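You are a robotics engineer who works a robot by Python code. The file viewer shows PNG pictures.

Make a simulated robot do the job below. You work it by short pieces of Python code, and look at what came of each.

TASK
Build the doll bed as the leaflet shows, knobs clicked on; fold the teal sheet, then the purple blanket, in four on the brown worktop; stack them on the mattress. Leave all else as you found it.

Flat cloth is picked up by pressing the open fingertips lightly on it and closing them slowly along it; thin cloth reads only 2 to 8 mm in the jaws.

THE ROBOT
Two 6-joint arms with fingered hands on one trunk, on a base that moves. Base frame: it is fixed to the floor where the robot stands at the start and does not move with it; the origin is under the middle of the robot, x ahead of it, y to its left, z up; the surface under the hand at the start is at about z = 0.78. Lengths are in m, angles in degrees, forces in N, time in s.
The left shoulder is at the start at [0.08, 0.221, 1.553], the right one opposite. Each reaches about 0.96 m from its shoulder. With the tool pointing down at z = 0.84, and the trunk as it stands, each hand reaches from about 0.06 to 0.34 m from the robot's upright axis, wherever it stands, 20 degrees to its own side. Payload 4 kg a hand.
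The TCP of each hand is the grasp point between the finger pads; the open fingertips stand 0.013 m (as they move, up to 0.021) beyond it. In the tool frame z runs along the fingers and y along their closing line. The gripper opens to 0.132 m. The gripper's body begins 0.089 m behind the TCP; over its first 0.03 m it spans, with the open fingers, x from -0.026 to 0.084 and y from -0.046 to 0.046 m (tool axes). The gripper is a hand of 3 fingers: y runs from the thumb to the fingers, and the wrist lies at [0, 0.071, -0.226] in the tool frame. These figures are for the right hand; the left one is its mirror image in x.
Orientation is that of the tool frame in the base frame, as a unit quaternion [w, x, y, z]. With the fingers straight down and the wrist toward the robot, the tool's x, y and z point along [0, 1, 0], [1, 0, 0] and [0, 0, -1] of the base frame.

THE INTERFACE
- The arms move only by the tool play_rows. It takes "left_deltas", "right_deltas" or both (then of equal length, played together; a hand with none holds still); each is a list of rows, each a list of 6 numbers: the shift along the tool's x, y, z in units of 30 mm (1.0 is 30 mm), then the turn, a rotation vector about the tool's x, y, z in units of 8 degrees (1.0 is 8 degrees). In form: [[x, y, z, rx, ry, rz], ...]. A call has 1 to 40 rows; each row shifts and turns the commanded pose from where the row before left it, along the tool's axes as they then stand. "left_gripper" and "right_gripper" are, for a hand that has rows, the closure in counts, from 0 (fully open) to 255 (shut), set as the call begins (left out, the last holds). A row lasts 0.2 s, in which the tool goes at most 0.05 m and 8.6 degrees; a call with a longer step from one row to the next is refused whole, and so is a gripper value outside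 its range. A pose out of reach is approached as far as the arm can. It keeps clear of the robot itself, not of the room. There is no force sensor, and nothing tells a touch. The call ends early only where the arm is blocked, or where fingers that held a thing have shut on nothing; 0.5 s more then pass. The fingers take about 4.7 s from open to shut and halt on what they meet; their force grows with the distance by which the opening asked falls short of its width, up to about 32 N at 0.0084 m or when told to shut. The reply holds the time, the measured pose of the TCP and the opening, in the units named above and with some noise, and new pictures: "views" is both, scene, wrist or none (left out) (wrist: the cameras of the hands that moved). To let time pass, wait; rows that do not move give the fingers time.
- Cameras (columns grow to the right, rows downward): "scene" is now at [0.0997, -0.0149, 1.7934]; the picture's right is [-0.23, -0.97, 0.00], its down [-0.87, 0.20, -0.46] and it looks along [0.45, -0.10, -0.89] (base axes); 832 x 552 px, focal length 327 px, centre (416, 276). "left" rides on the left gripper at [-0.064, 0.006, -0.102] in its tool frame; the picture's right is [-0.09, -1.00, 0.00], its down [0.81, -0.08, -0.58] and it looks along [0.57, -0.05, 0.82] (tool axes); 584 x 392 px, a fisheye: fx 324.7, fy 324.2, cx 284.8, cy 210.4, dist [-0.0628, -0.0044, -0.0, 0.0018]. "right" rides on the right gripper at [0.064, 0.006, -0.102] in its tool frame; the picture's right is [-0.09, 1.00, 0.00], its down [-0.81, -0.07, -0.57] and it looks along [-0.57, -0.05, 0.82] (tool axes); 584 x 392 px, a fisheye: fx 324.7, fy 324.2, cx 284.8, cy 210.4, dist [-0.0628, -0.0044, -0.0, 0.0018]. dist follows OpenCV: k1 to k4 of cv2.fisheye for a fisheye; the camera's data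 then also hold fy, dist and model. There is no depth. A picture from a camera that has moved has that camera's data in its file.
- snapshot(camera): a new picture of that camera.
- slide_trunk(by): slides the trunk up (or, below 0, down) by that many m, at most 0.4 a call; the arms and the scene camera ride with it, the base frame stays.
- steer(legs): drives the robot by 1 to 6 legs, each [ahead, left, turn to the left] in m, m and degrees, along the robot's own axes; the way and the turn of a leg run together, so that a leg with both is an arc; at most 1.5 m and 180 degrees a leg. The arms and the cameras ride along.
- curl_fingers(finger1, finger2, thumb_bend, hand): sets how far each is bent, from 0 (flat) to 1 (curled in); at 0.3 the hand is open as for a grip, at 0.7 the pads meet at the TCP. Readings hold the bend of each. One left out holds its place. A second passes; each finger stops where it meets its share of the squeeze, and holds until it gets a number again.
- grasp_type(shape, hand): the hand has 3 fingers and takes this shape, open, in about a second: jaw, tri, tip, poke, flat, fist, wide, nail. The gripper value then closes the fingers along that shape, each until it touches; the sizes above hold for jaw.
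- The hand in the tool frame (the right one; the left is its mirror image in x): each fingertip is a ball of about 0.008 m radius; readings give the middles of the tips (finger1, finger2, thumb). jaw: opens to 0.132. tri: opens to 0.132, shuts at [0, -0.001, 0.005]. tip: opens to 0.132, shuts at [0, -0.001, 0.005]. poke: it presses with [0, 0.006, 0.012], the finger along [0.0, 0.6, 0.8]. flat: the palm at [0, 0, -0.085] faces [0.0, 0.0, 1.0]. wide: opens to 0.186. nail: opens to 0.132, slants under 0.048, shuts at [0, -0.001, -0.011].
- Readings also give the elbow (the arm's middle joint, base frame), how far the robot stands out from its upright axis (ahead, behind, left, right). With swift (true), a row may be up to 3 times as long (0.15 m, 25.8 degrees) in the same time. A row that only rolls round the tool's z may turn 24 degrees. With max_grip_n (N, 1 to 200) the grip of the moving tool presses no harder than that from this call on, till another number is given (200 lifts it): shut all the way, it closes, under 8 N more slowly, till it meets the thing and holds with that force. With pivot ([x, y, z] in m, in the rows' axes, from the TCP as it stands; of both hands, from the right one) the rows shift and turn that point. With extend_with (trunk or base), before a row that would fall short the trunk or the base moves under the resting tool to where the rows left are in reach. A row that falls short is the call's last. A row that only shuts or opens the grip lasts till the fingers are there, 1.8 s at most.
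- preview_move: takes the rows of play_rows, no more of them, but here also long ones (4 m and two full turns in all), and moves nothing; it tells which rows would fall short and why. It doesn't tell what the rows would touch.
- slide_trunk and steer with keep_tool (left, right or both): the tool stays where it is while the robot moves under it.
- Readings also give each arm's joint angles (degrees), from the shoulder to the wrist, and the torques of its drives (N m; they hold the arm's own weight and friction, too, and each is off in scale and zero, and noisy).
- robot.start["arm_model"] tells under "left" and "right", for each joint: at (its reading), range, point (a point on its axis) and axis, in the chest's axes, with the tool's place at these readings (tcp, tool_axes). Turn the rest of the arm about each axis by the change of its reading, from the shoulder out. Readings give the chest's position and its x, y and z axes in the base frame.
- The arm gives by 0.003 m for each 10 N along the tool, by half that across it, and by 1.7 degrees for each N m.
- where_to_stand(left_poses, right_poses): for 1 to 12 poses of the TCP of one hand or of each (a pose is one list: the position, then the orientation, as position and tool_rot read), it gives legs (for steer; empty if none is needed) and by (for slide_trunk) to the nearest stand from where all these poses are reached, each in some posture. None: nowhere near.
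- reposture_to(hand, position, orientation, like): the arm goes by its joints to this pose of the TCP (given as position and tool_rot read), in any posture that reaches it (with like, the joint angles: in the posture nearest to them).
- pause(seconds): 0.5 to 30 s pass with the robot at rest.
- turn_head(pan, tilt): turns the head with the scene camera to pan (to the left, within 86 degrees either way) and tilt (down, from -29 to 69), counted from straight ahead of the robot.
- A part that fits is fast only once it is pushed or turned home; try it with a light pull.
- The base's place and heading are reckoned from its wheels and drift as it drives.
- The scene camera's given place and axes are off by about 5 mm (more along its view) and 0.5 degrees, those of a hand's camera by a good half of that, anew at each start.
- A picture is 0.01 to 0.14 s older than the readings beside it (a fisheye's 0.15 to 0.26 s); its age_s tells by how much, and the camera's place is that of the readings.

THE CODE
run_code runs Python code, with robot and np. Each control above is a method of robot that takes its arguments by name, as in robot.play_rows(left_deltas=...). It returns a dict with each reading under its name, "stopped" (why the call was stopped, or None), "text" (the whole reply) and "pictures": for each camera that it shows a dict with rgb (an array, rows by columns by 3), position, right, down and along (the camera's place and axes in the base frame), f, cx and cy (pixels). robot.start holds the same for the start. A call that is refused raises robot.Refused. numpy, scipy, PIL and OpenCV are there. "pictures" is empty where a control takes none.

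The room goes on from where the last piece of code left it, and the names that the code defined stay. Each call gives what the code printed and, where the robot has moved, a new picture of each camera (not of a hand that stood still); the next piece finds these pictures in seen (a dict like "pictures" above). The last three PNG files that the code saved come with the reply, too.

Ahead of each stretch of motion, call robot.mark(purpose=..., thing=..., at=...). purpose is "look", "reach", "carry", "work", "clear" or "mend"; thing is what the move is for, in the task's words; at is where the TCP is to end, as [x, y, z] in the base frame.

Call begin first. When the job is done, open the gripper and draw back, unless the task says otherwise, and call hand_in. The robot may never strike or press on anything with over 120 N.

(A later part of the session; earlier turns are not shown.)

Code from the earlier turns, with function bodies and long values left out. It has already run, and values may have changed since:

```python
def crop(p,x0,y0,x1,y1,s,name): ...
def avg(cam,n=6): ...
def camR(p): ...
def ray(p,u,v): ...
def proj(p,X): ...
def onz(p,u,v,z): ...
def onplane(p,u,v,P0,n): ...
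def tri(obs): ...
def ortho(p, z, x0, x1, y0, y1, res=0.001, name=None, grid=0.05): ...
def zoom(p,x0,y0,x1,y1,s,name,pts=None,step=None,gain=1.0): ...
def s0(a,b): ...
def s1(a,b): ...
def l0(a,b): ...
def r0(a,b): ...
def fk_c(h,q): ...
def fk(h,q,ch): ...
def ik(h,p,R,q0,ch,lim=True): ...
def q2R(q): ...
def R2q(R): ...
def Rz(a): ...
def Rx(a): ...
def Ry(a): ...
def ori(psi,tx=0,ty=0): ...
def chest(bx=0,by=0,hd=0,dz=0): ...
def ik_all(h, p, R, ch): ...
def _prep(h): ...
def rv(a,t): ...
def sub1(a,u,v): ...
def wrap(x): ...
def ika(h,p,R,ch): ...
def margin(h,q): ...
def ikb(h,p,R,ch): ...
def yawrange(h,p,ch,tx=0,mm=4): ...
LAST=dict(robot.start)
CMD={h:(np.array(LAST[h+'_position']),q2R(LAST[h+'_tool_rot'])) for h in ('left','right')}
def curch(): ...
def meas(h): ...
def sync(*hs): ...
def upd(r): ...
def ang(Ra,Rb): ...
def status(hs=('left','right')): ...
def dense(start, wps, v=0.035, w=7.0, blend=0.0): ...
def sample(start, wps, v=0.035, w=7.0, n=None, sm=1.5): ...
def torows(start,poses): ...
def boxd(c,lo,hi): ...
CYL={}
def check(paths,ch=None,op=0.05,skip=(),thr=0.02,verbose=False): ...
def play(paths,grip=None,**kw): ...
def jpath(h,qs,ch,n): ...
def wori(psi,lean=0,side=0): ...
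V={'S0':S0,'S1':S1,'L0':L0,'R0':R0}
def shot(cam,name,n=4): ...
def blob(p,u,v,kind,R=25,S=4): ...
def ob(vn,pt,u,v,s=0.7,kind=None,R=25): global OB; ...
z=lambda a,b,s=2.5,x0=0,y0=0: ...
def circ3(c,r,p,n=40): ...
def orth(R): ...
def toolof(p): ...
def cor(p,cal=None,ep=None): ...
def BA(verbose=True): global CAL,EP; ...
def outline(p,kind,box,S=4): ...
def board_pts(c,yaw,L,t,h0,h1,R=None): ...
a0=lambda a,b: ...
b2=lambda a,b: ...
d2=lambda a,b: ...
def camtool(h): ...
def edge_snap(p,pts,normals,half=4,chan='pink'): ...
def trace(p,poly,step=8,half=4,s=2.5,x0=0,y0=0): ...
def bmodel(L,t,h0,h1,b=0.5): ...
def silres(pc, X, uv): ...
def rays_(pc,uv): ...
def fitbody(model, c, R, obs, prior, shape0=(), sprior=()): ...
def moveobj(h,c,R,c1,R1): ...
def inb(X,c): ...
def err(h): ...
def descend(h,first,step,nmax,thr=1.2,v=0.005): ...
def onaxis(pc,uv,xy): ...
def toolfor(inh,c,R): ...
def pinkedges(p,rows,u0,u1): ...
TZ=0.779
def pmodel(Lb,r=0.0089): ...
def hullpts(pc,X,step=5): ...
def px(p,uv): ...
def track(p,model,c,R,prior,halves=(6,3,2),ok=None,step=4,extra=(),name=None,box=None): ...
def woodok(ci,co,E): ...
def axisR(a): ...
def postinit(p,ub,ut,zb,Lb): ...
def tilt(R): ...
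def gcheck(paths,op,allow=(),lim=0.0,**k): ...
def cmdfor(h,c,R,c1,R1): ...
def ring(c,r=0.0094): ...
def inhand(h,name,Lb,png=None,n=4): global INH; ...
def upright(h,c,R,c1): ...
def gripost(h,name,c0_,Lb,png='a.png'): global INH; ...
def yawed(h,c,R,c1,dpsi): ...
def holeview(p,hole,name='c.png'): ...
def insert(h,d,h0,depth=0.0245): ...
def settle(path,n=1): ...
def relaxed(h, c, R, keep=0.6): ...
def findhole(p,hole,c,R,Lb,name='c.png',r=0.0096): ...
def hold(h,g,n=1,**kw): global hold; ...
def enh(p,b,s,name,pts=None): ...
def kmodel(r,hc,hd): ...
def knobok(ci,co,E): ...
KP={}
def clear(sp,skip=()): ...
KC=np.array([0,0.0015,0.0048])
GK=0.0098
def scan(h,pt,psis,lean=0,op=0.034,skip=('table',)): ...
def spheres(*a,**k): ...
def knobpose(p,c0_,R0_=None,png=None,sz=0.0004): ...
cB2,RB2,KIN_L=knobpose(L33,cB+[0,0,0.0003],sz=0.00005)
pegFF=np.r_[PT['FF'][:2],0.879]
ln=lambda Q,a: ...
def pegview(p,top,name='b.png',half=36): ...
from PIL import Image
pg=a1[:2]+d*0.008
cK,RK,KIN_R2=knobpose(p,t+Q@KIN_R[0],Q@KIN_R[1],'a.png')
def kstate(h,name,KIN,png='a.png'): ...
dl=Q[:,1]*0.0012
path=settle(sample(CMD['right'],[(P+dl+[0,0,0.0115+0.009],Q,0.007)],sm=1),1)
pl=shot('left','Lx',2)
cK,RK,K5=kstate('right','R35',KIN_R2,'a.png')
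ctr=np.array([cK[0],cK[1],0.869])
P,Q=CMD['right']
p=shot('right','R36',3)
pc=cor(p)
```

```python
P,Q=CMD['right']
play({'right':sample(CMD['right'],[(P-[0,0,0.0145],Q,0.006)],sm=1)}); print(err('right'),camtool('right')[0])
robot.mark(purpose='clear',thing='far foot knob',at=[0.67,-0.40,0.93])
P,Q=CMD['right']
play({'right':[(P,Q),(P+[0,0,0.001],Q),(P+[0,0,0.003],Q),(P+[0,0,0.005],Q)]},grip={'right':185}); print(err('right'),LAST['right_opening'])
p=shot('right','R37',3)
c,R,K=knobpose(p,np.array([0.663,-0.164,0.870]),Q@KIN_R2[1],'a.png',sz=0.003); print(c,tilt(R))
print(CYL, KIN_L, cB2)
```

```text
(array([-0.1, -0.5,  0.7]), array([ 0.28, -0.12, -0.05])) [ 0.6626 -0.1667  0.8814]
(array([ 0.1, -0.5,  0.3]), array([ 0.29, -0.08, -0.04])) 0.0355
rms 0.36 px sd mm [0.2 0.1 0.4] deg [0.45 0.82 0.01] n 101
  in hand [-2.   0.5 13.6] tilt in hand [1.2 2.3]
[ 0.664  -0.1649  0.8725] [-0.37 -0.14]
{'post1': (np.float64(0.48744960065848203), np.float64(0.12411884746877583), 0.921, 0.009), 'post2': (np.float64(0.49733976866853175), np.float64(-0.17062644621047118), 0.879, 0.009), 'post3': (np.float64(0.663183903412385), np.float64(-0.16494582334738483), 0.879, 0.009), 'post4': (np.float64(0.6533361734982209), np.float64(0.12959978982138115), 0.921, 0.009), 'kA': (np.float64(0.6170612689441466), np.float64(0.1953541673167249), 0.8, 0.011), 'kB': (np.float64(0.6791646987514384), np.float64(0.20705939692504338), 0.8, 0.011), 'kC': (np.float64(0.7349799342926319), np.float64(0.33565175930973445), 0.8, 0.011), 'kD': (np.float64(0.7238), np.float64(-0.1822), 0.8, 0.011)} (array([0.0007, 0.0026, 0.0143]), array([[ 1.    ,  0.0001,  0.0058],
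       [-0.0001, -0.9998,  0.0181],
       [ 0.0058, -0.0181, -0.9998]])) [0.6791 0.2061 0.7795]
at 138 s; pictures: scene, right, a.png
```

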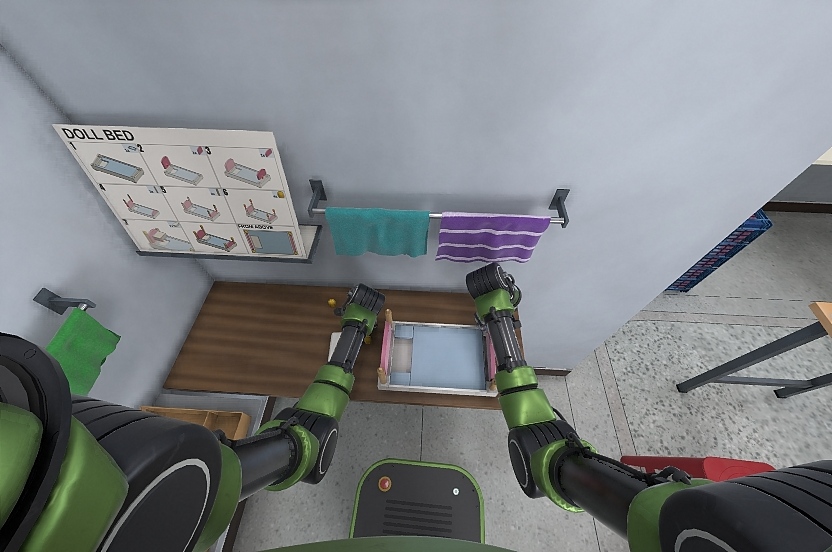

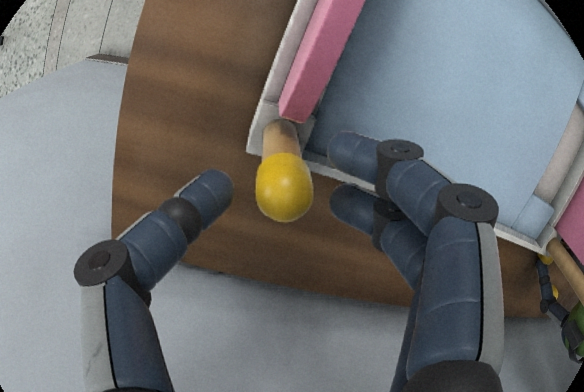

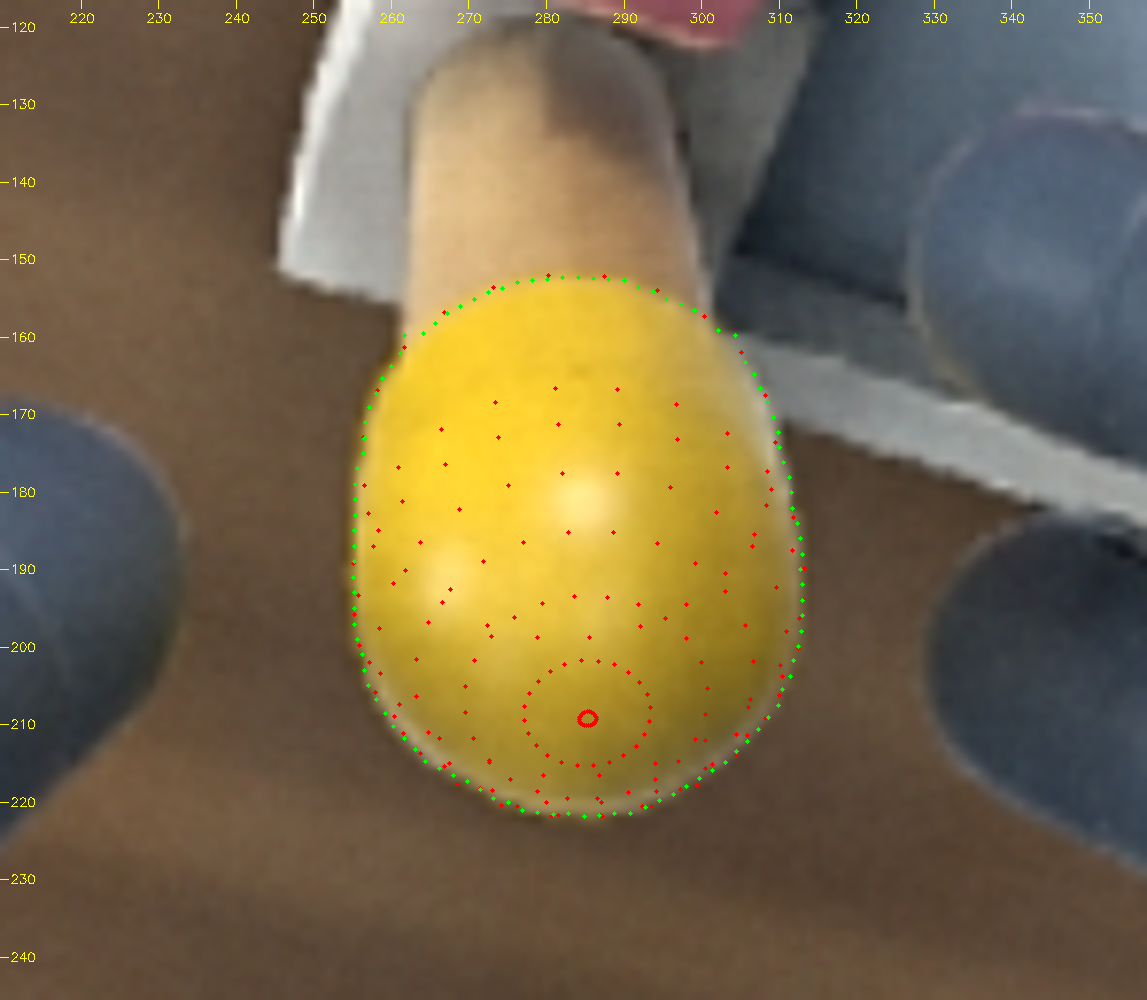

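```python
CYL['post3']=(0.6635,-0.1648,0.893,0.011); CYL.pop('kD',None); CYL.pop('kB',None)
pegHF=np.array([0.6533,0.1296,0.921]); pegHN=np.array([0.4874,0.1241,0.921]); pegFN=np.array([0.4973,-0.1706,0.879])
scan('left',pegHF+[0,0,0.0098],[-120,-135,-152,-165,-180],op=0.016)
scan('left',pegHF+[0,0,0.035],[-120,-135,-152,-165,-180],op=0.016)
PL,QL=CMD['left']; PR,QR=CMD['right']
tL,QLm=camtool('left'); cL=tL+QLm@KIN_L[0]; RL=QLm@KIN_L[1]
g=upright('left',cL,RL,pegHF+[0,0,0.022])
pl=sample(CMD['left'],[(PL+[0,0,0.02],QL,0.015),(np.array([PL[0]-0.005,PL[1]-0.005,g[0][2]-0.02]),QL),(np.array([(PL[0]+g[0][0])/2,(PL[1]+g[0][1])/2,g[0][2]+0.003]),g[1],0.025),(g[0],g[1],0.02)],v=0.035)
pr=sample(CMD['right'],[(PR+[0,0,0.035],QR,0.02),(np.array([0.665,-0.22,0.935]),ori(125,0)),(np.array([0.67,-0.40,0.92]),ori(150,0))],v=0.035,n=len(pl))
pl=settle(pl,2); pr=settle(pr,2)
gcheck({'left':pl,'right':pr},op=0.035,allow=('post3','table','post4'))
```

```text
left -120 0 m 20 elbow 94 {'post4': (0.005, 'tip')}
left -135 0 m 29 elbow 97 {'post4': (0.005, 'tip')}
left -152 0 m 37 elbow 100 {'post4': (0.005, 'tip')}
left -165 0 m 23 elbow 102 {'post4': (0.005, 'tip')}
left -180 0 m 6 elbow 103 {'post4': (0.005, 'tip')}
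left -120 0 m 17 elbow 97 {}
left -135 0 m 26 elbow 100 {}
left -152 0 m 34 elbow 104 {}
left -165 0 m 22 elbow 105 {}
left -180 0 m 5 elbow 106 {}
left 12 rows; joint margin ((28.0), 5, array([  -8.,    7.,    0.,  100.,  -23.,  -74., -144.])) max step 6 | near: {'table': (0.007, 'tip', 0), 'teal': (-0.0, 'body', 4), 'kA': (0.011, 'fing', 0)}
right 12 rows; joint margin ((3.8), 9, array([  19.,    9.,    0.,   94.,   -8.,  -63., -168.])) max step 10 | near: {'post3': (0.008, 'tip', 0)}
hand-hand (0.203, 0, 'wrist', 'wrist')
at 138 s; pictures: none, as the robot has not moved
```

```python
pl=sample(CMD['left'],[(PL+[0,0,0.02],QL,0.015),(np.array([0.655,PL[1]-0.012,g[0][2]-0.03]),QL),(np.array([0.652,(PL[1]+g[0][1])/2-0.005,g[0][2]+0.003]),g[1],0.025),(g[0],g[1],0.02)],v=0.035)
pr=sample(CMD['right'],[(PR+[0,0,0.035],QR,0.02),(np.array([0.665,-0.22,0.935]),ori(122,0)),(np.array([0.66,-0.38,0.92]),ori(140,0))],v=0.035,n=len(pl))
pl=settle(pl,2); pr=settle(pr,2)
gcheck({'left':pl,'right':pr},op=0.035,allow=('post3','table','post4'),lim=0.003)
robot.mark(purpose='carry',thing='knob to the far head post',at=[float(x) for x in g[0]])
play({'left':pl,'right':pr}); print(err('left'),LAST['left_opening'])
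cK,RK,KIN_L=kstate('left','L40',KIN_L)
pegview(V['L40'],pegHF,'b.png',half=45)
p=shot('right','R38',4); uv=proj(cor(p),np.array([0.6635,-0.1648,0.86])); print(uv)
enh(p,(int(uv[0]-50),int(uv[1]-50),int(uv[0]+50),int(uv[1]+50)),10,'c.png',proj(cor(p),np.array([[0.6635,-0.1648,z_] for z_ in (0.825,0.869,0.893)])))
```

```text
left 12 rows; joint margin ((29.4), 5, array([  -9.,    4.,    0.,  102.,  -24.,  -74., -143.])) max step 7 | near: {'table': (0.007, 'tip', 0), 'teal': (0.018, 'body', 4), 'kA': (0.011, 'fing', 0)}
right 12 rows; joint margin ((18.2), 11, array([  15.,    7.,    0.,   96.,  -17.,  -67., -154.])) max step 8 | near: {'post3': (0.008, 'tip', 0)}
hand-hand (0.203, 0, 'wrist', 'wrist')
(array([ 0.3, -1.1, -0. ]), array([0.11, 0.14, 0.1 ])) 0.0149
rms 0.46 px sd mm [0.2 0.1 0.3] deg [0.61 0.53 0.01] n 91
  in hand [ 1.1  2.  14.7] tilt in hand [0.2 1.8]
knob [0.6539 0.1286 0.9421] [-0.67 -0.07]
[448.0482 298.7441]
at 142 s; pictures: scene, right, left, a.png, b.png, c.png
```

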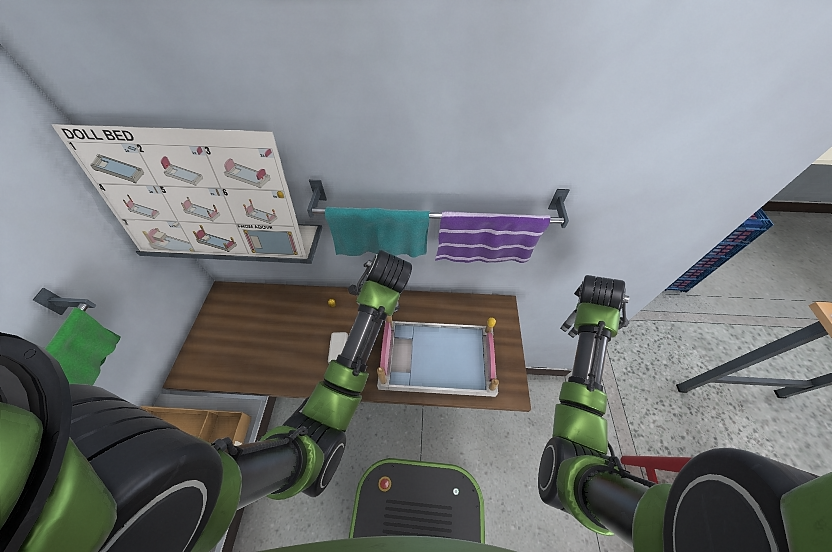

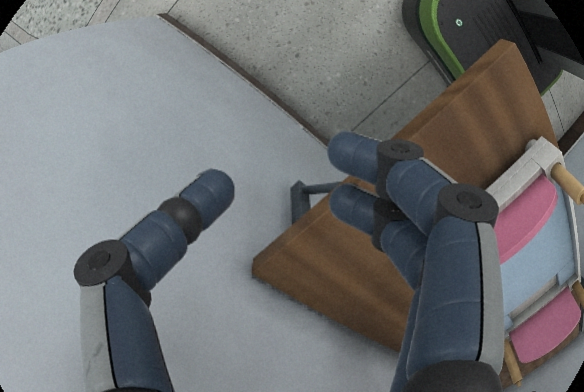

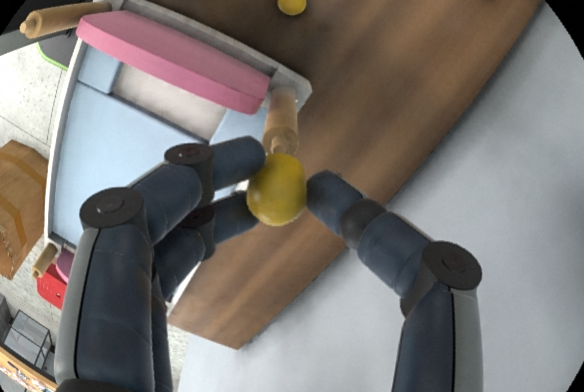

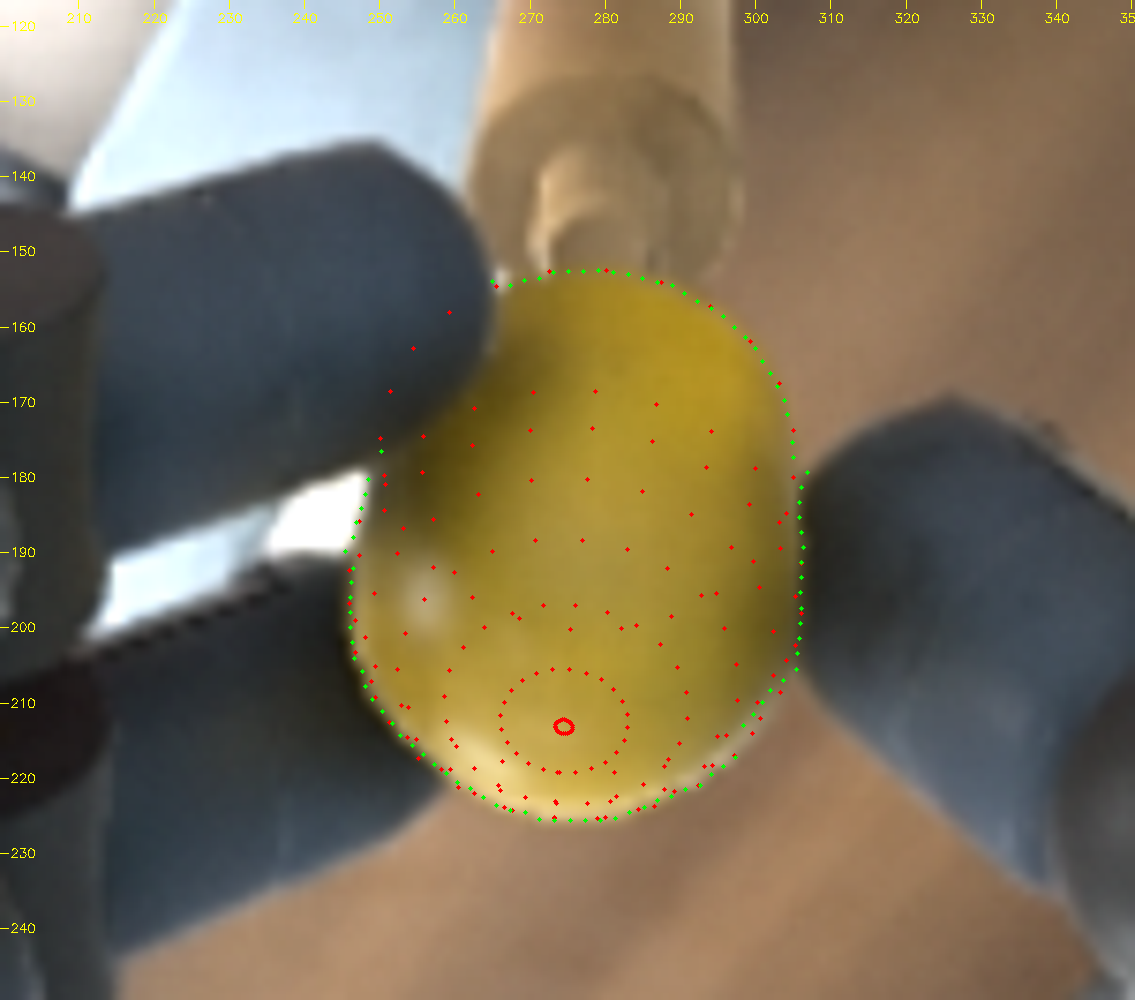

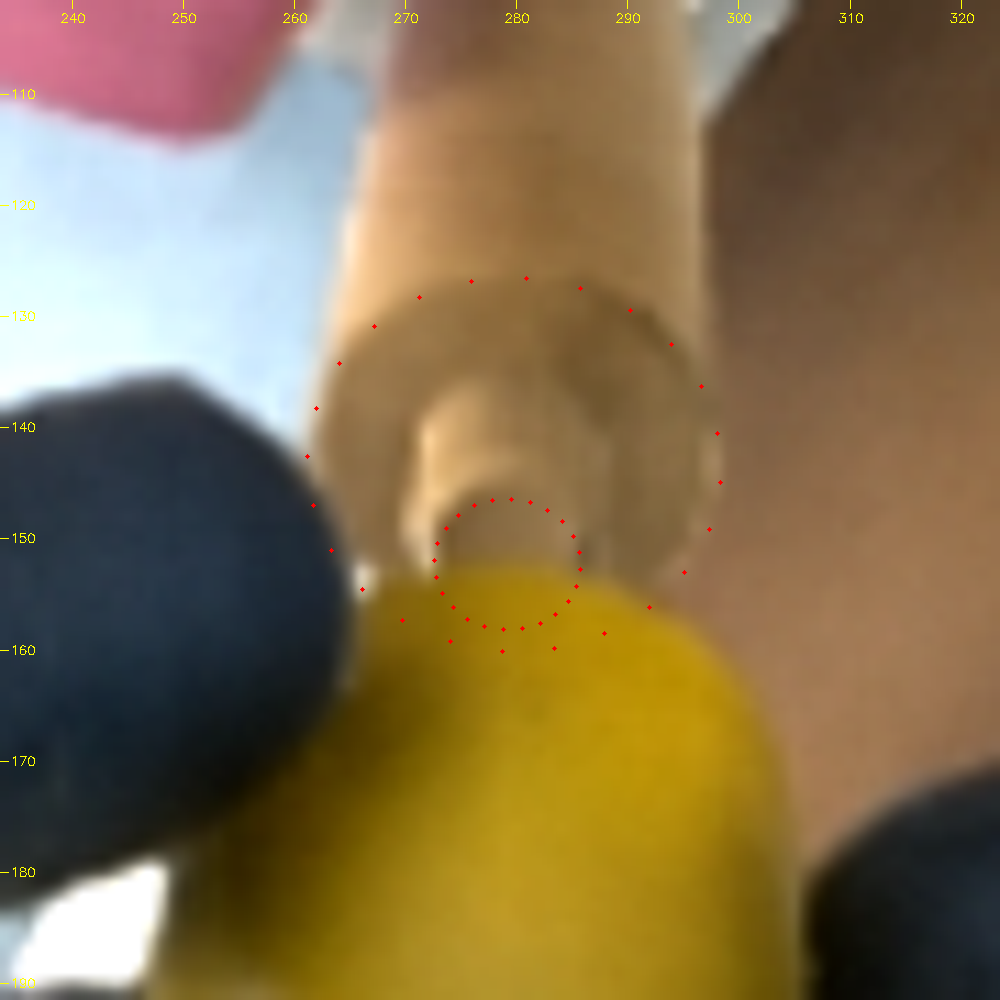

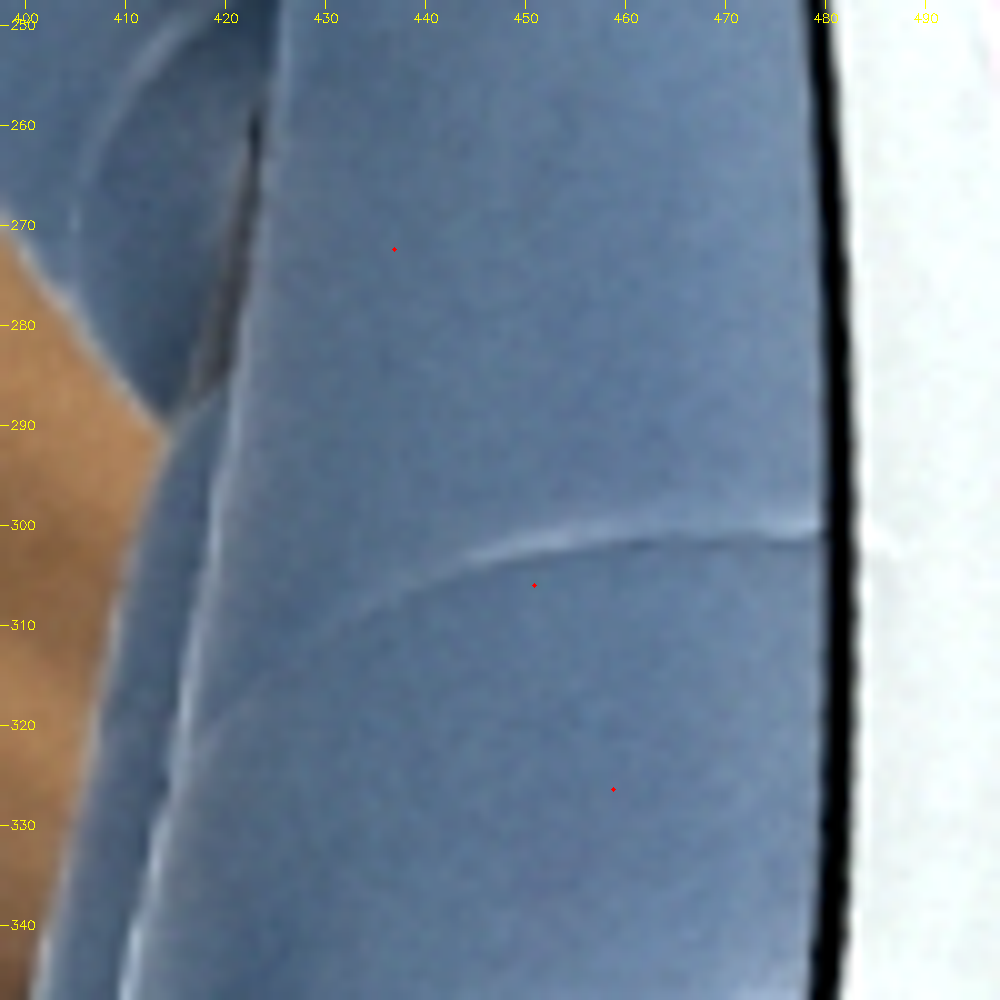

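```python
def pegfrom(p,top,us,vs,ut=None,vt=None):
    pc=cor(p); d=np.array(top)[:2]-pc['position'][:2]; d/=np.linalg.norm(d)
    a=onz(pc,us,vs,top[2]-0.010)[:2]+d*0.008; out=[a]
    if ut is not None: out.append(onz(pc,ut,vt,top[2])[:2]+d*0.0032)
    print('peg',out,'nominal',top[:2]); return np.mean(out,0)
def slide_on(h,pg,ztop,c,R):
    g=upright(h,c,R,np.r_[pg,ztop+0.002]); P,Q=g
    e0=err(h)[0][2]
    play({h:sample(CMD[h],[(P+[0,0,0.004],Q,0.008),(P-[0,0,0.006],Q,0.004)],sm=1)}); e=err(h); print('slide',e,LAST[h+'_opening'])
    return e[0][2]-min(e0,0.5)<1.2
def press(h,over=0.014):
    P,Q=CMD[h]   # knob bottom is 4 mm under the peg's top
    play({h:[(P-[0,0,0.003],Q),(P-[0,0,0.005],Q)]}); print(err(h))
    play({h:[(P-[0,0,0.0055],Q),(P-[0,0,0.0065],Q),(P-[0,0,0.009],Q)]+sample((P-[0,0,0.009],Q),[(P-Q[:,1]*0.001-[0,0,0.006+over],Q,0.003)],sm=0.5)},grip={h:255}); print('press',err(h),LAST[h+'_opening'],LAST[h+'_joint torques'])
    return (P-[0,0,0.006],Q)
def pull(h,seat,ztop,name,up=0.0135):
    P,Q=seat
    play({h:settle(sample(CMD[h],[(P+[0,0,up],Q,0.007)],sm=1),1)},grip={h:226}); print('pull',err(h),LAST[h+'_opening'])
    p=shot(h,name,3); t,Qm=camtool(h); c=t+Qm@np.array([0,0.002,0.014])
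    enh(p,(230,90,330,230),7,'a.png',proj(cor(p),ring(np.r_[c[:2],ztop-0.010],0.008)))
pg=pegfrom(V['L40'],pegHF,280.3,126.5,279.3,144.5)
robot.mark(purpose='work',thing='press the knob onto the far head post',at=[float(pg[0]),float(pg[1]),0.926])
ok=slide_on('left',pg,0.921,cK,RK); print(ok)
if ok:
    seat=press('left')
    e=err('left')[0][2]
    if e>6:
        robot.mark(purpose='work',thing='light pull on the knob to check its click',at=[float(x) for x in seat[0]+[0,0,0.0135]])
        pull('left',seat,0.921,'L41')
```

```text
peg [array([0.6525, 0.1303]), array([0.6528, 0.1302])] nominal [0.6533 0.1296]
slide (array([ 0.6, -1. ,  0. ]), array([0.17, 0.05, 0.07])) 0.0147
True
(array([ 0.4, -0.8, -0.3]), array([0.17, 0.05, 0.06]))
press (array([ 1.4, -2. ,  7.6]), array([ 0.07, -0.1 ,  0.05])) 0.0164 [-0.27, 6.13, 0.22, 1.46, 0.08, 0.13, 0.06]
pull (array([-0.1, -0.6,  0.3]), array([0.15, 0.05, 0.06])) 0.0164
at 149 s; pictures: scene, left, a.png
```

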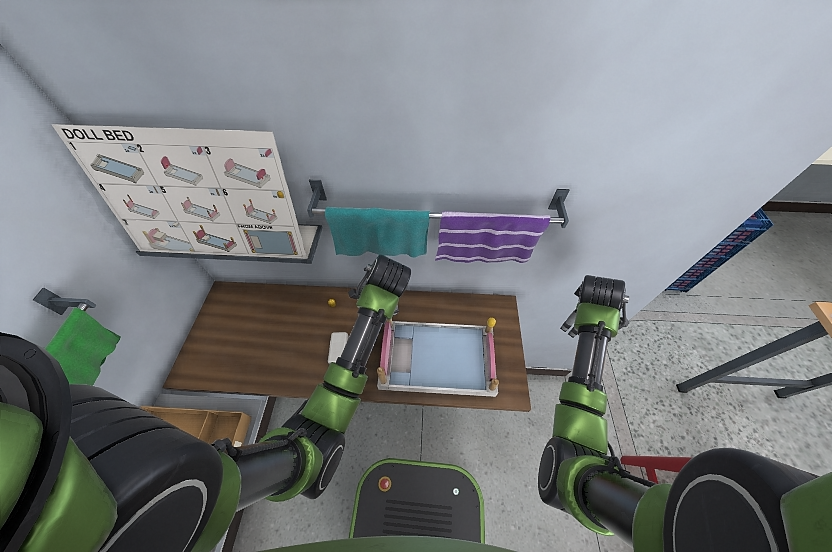

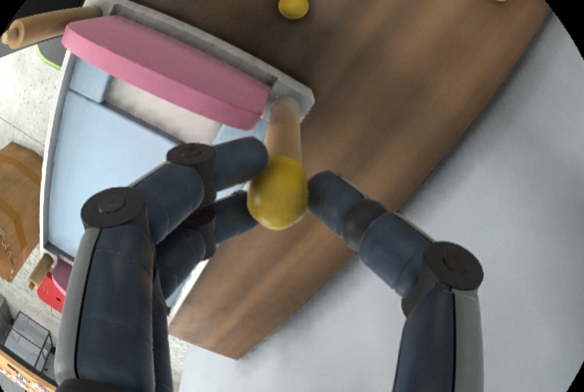

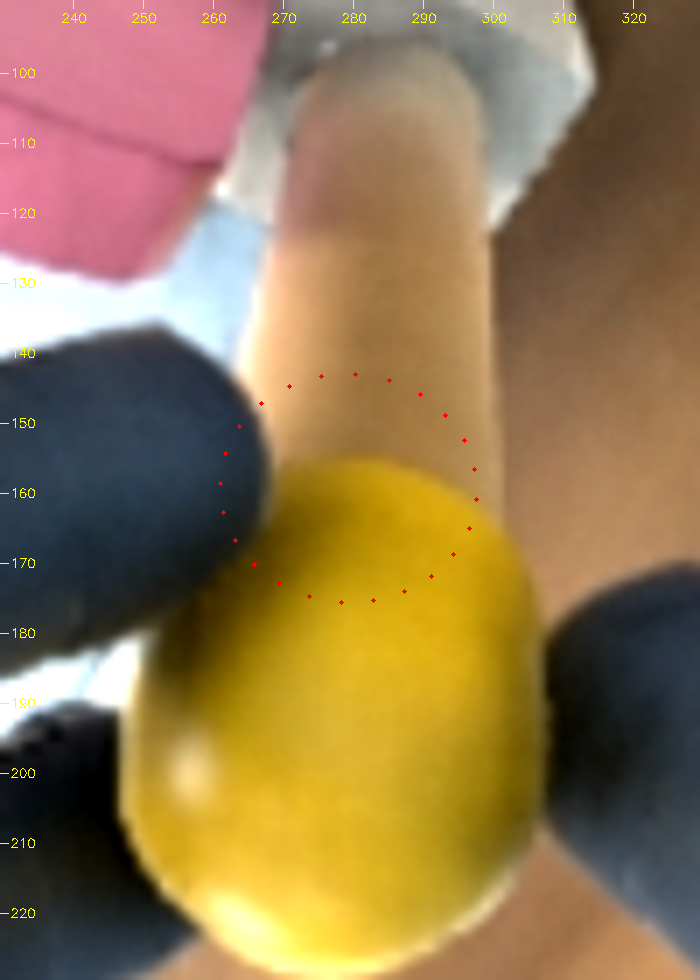

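```python
def setback(h,seat,extra=0.002):
    P,Q=seat
    play({h:sample(CMD[h],[(P-[0,0,extra],Q,0.006)],sm=1)}); print('back',err(h))
setback('left',seat)
CYL['post4']=(0.653,0.130,0.935,0.011)
print(KC,KP['kA'])
scan('left',np.r_[KP['kA'][:2],TZ+GK],[-140,-145,-150,-155,-160,-165,-170],op=0.036)
```

```text
back (array([ 0. , -0.3,  0.1]), array([0.16, 0.04, 0.05]))
[0.     0.0015 0.0048] [0.6171 0.1954 0.7793]
left -140 0 m 54 elbow 83 {'kA': (0.009, 'tip'), 'hb': (0.01, 'knuckle'), 'bed': (0.006, 'fing')}
left -145 0 m 49 elbow 84 {'kA': (0.009, 'tip'), 'bed': (0.008, 'fing')}
left -150 0 m 43 elbow 84 {'kA': (0.009, 'tip'), 'bed': (0.011, 'fing')}
left -155 0 m 37 elbow 85 {'kA': (0.009, 'tip')}
left -160 0 m 30 elbow 85 {'kA': (0.009, 'tip')}
left -165 0 m 22 elbow 86 {'kA': (0.009, 'tip')}
left -170 0 m 15 elbow 86 {'kA': (0.009, 'tip')}
at 150 s; pictures: scene, left
```

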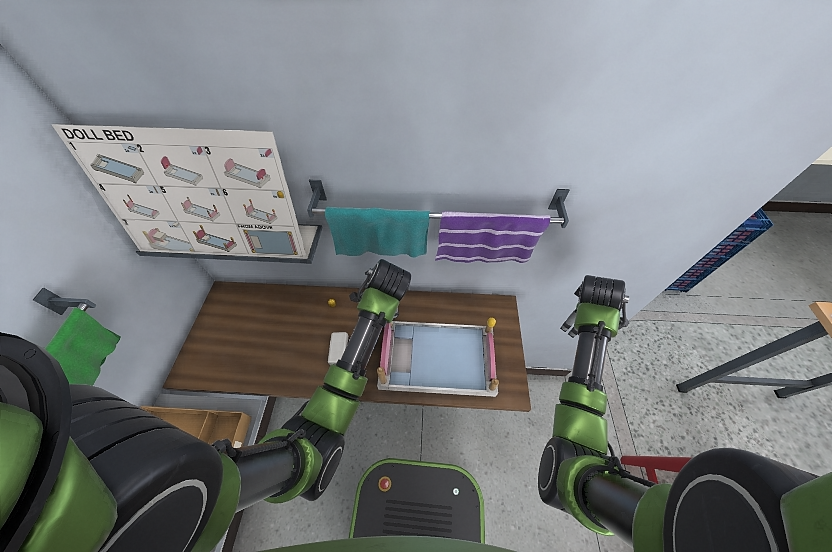

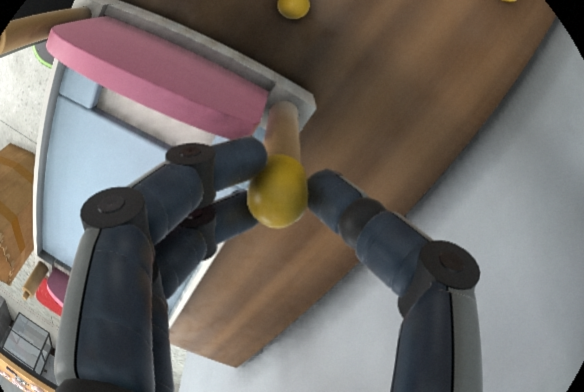

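```python
robot.mark(purpose='clear',thing='far head knob',at=[0.653,0.13,0.955])
hold('left',185,3); print(LAST['left_opening'])
p=shot('left','L42',3); P,Q=CMD['left']
c,R,K=knobpose(p,np.array([0.653,0.130,0.911]),Q@KIN_L[1],'c.png',sz=0.003); print(c,tilt(R))
RA=ori(-155,0); gA=np.r_[KP['kA'][:2],TZ+GK]-RA@KC
path=settle(sample(CMD['left'],[(P+[0,0,0.028],Q,0.02),(np.array([gA[0]+0.005,gA[1]+0.005,P[2]+0.025]),RA,0.03),(gA+[0,0.004,0.07],RA),(gA+[0,0,0.035],RA,0.025)],v=0.035),2)
gcheck({'left':path},op=0.036,allow=('post4',),lim=0.002)
robot.mark(purpose='reach',thing='third knob',at=[float(x) for x in gA])
play({'left':path}); print(err('left'))
p=shot('left','L43',3)
cA,RAk,K=knobpose(p,np.r_[KP['kA'][:2],TZ],None,'a.png'); print(cA,tilt(RAk))
```

```text
0.0357
rms 0.49 px sd mm [0.2 0.1 0.5] deg [0.65 1.26 0.01] n 91
  in hand [ 3.   1.  15.5] tilt in hand [2.3 2.7]
[0.6543 0.1298 0.9086] [ 0.12 -2.3 ]
left 12 rows; joint margin ((25.2), 4, array([  -8.,   -1.,    0.,  109.,  -22.,  -74., -147.])) max step 5 | near: {'post4': (0.007, 'tip', 1), 'hb': (0.019, 'knuckle', 11)}
hand-hand (0.303, 1, 'arm', 'arm')
(array([ 0.9, -0.9,  0.1]), array([-0.05, -0.1 ,  0.09]))
rms 0.26 px sd mm [0.2 0.1 0.4] deg [0.57 0.65 0.01] n 82
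  in hand [-0.7  2.2 49.8] tilt in hand [-0.7  0.6]
[0.6171 0.1948 0.7789] [-0.91  0.39]
at 154 s; pictures: scene, left, c.png, a.png
```

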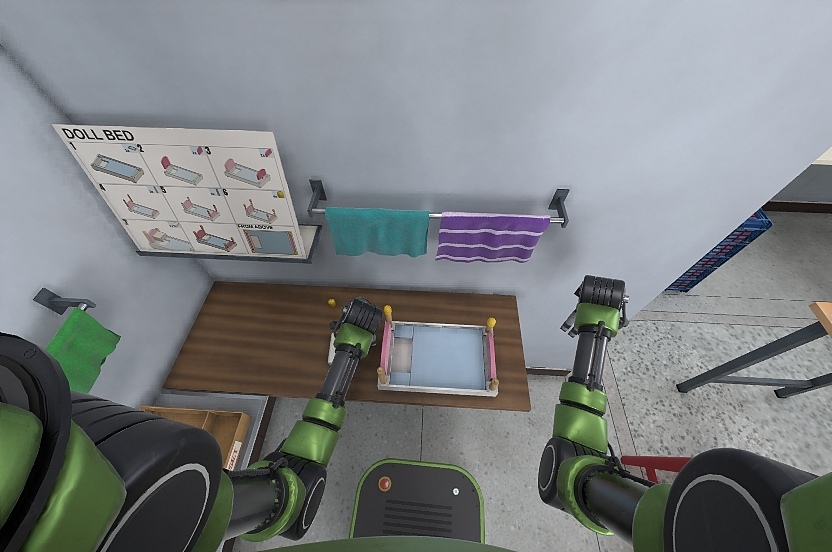

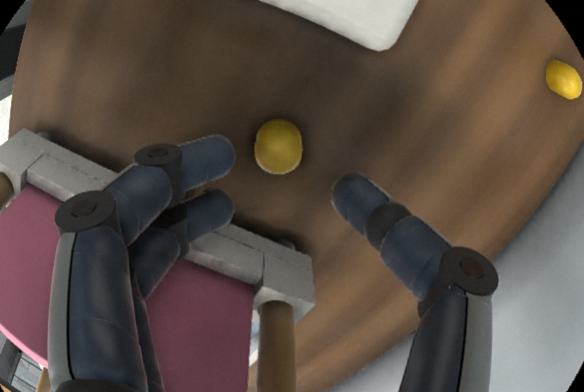

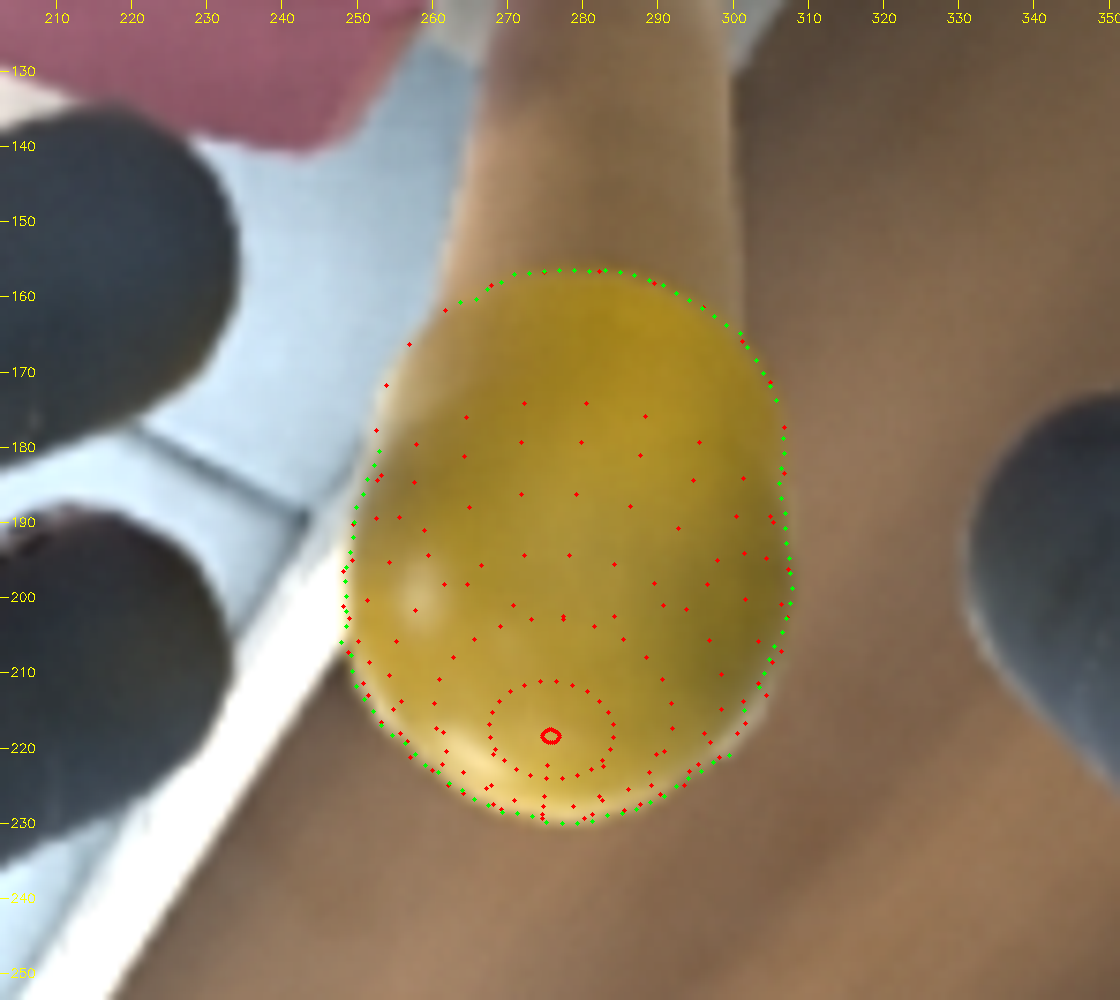

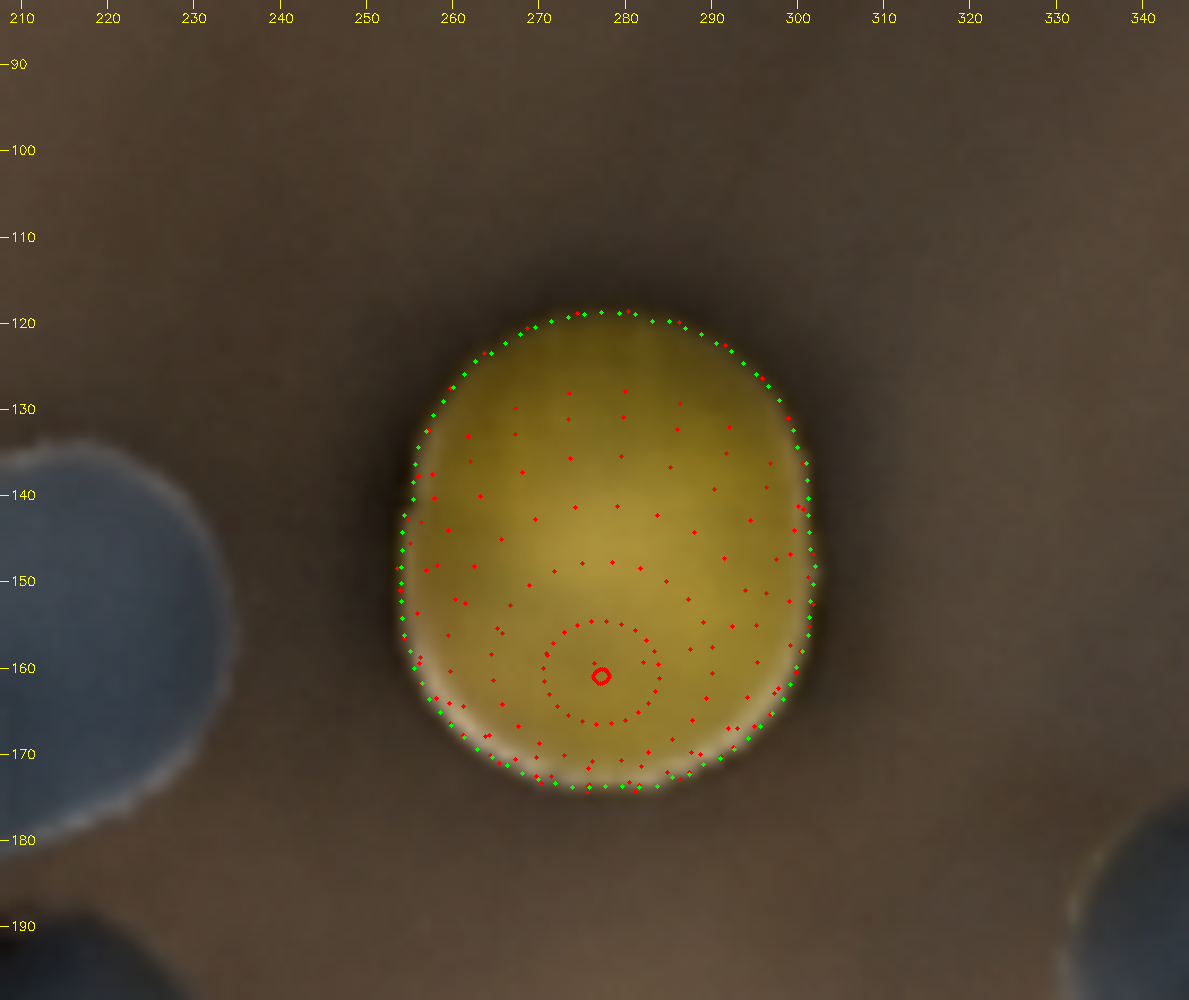

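```python
def pickknob(h,K,c):
    P,Q=CMD[h]; t,Qm=camtool(h)
    want=np.array([0.0005,0.002,0.0145]); d=Qm@(K[0]-want)
    play({h:sample(CMD[h],[(P+d,Q,0.012)],sm=1)},grip={h:195}); print(err(h))
    hold(h,226,3); print(err(h),LAST[h+'_opening'])
pickknob('left',K,cA)
cK,RK,KIN_L=kstate('left','L44',KIN_L)
scan('left',pegHN+[0,0,0.0098],[-110,-120,-135,-145,-155,-165],op=0.016)
scan('left',pegHN+[0,0,0.035],[-110,-120,-135,-145,-155,-165],op=0.016)
```

```text
(array([0.5, 0.2, 0.5]), array([-0.03, -0.1 ,  0.1 ]))
(array([ 0.2, -0.1, -0.2]), array([-0.03, -0.1 ,  0.1 ])) 0.0176
rms 0.45 px sd mm [0.2 0.1 0.3] deg [0.64 0.53 0.01] n 91
  in hand [ 0.8  2.7 13.6] tilt in hand [0.3 3.2]
knob [0.6158 0.1949 0.7794] [-2.86 -1.59]
left -110 0 m 5 elbow 117 {'post1': (0.005, 'tip')}
left -120 0 m 11 elbow 118 {'post1': (0.005, 'tip')}
left -135 0 m 21 elbow 121 {'post1': (0.005, 'tip')}
left -145 0 m 25 elbow 122 {'post1': (0.005, 'tip')}
left -155 0 m 23 elbow 124 {'post1': (0.005, 'tip')}
left -165 0 m 22 elbow 125 {'post1': (0.005, 'tip')}
left -110 0 m 2 elbow 120 {}
left -120 0 m 8 elbow 122 {}
left -135 0 m 18 elbow 124 {}
left -145 0 m 21 elbow 126 {}
left -155 0 m 20 elbow 127 {}
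left -165 0 m 19 elbow 128 {}
at 157 s; pictures: scene, left, a.png
```

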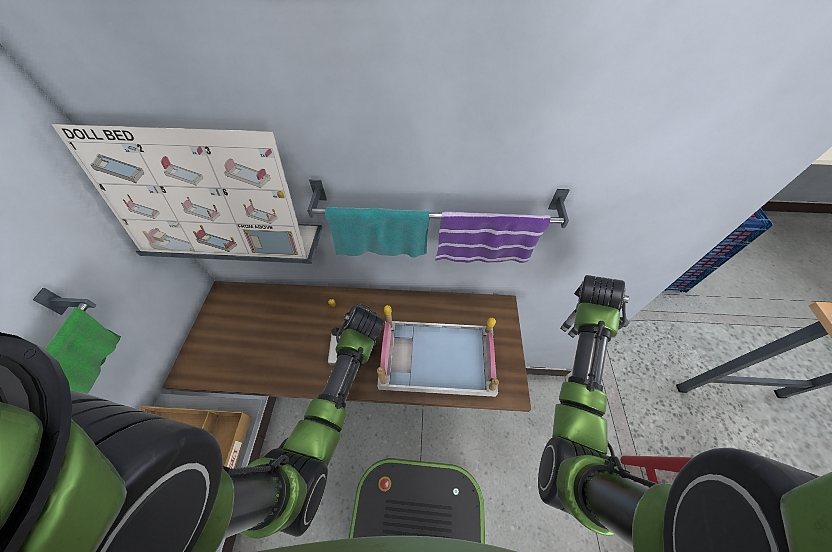

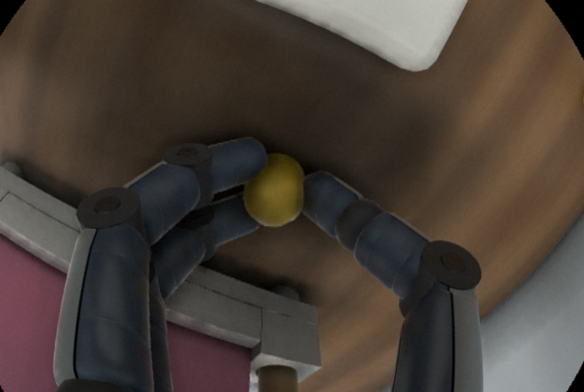

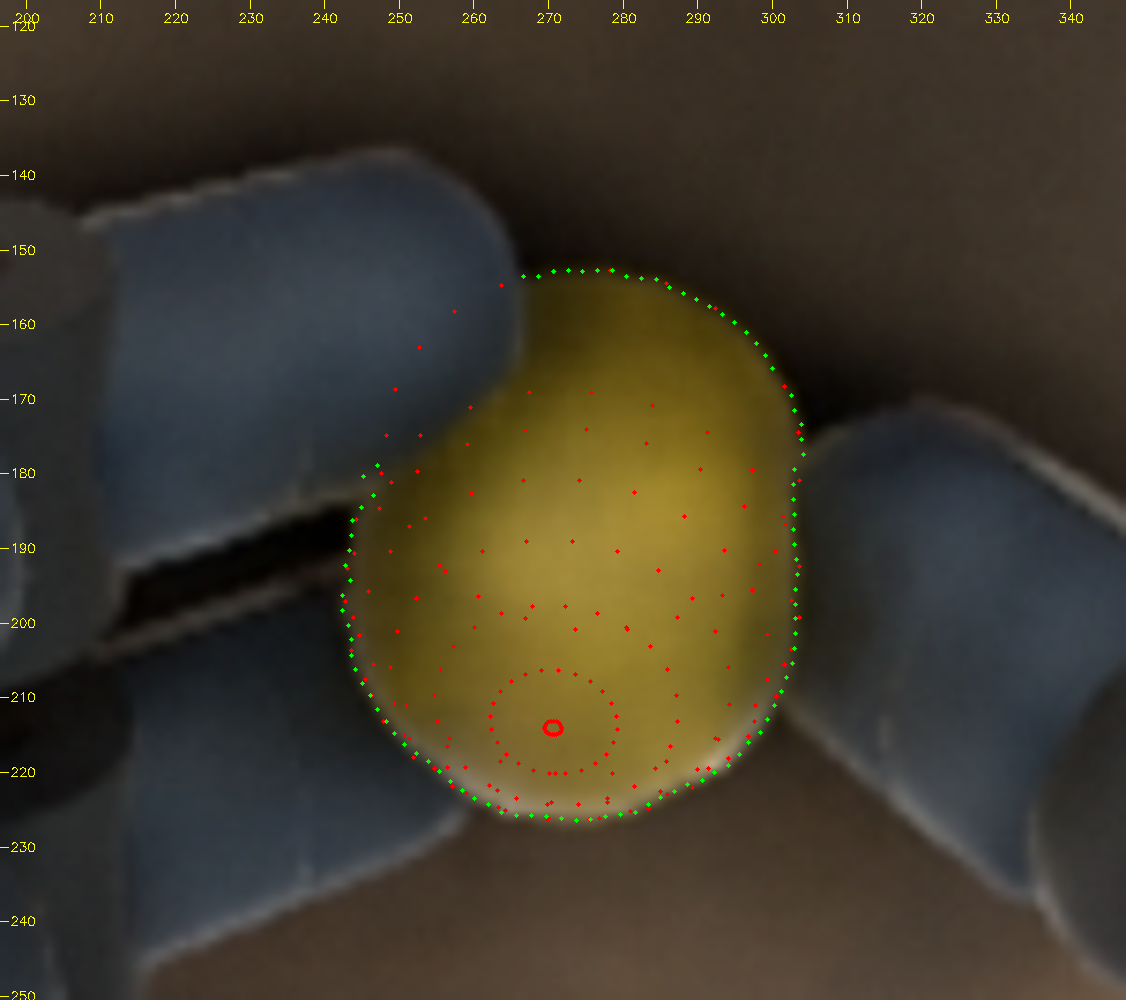

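```python
CYL.pop('kA',None)
PL,QL=CMD['left']
g=yawed('left',cK,RK,pegHN+[0,0,0.022],5)
path=settle(sample(CMD['left'],[(PL+[0,0,0.02],QL,0.015),(np.array([0.56,0.19,g[0][2]-0.04]),QL),(np.array([0.51,0.16,g[0][2]+0.003]),g[1],0.03),(g[0],g[1],0.02)],v=0.035),2)
gcheck({'left':path},op=0.017,allow=('table',),lim=0.003)
robot.mark(purpose='carry',thing='knob to the near head post',at=[float(x) for x in g[0]])
play({'left':path}); print(err('left'),LAST['left_opening'])
cK,RK,KIN_L=kstate('left','L45',KIN_L)
pegview(V['L45'],pegHN,'b.png',half=45)
p=V['L45']; uv=proj(cor(p),np.array([0.653,0.130,0.90])); print(uv)
```

```text
left 13 rows; joint margin ((21.3), 12, array([ -27.,  -15.,    0.,  126.,  -30.,  -88., -128.])) max step 7 | near: {'table': (0.006, 'tip', 0), 'bed': (0.018, 'fing', 0)}
hand-hand (0.27, 12, 'wrist', 'arm')
(array([ 0.4, -0.2, -0.9]), array([ 0.16, -0.03, -0.05])) 0.0174
rms 0.39 px sd mm [0.2 0.1 0.3] deg [0.65 0.59 0.01] n 90
  in hand [ 1.1  2.4 14.6] tilt in hand [-0.   2.7]
knob [0.488  0.1239 0.9413] [0.36 0.35]
[465.6072 265.4907]
at 160 s; pictures: scene, left, a.png, b.png
```

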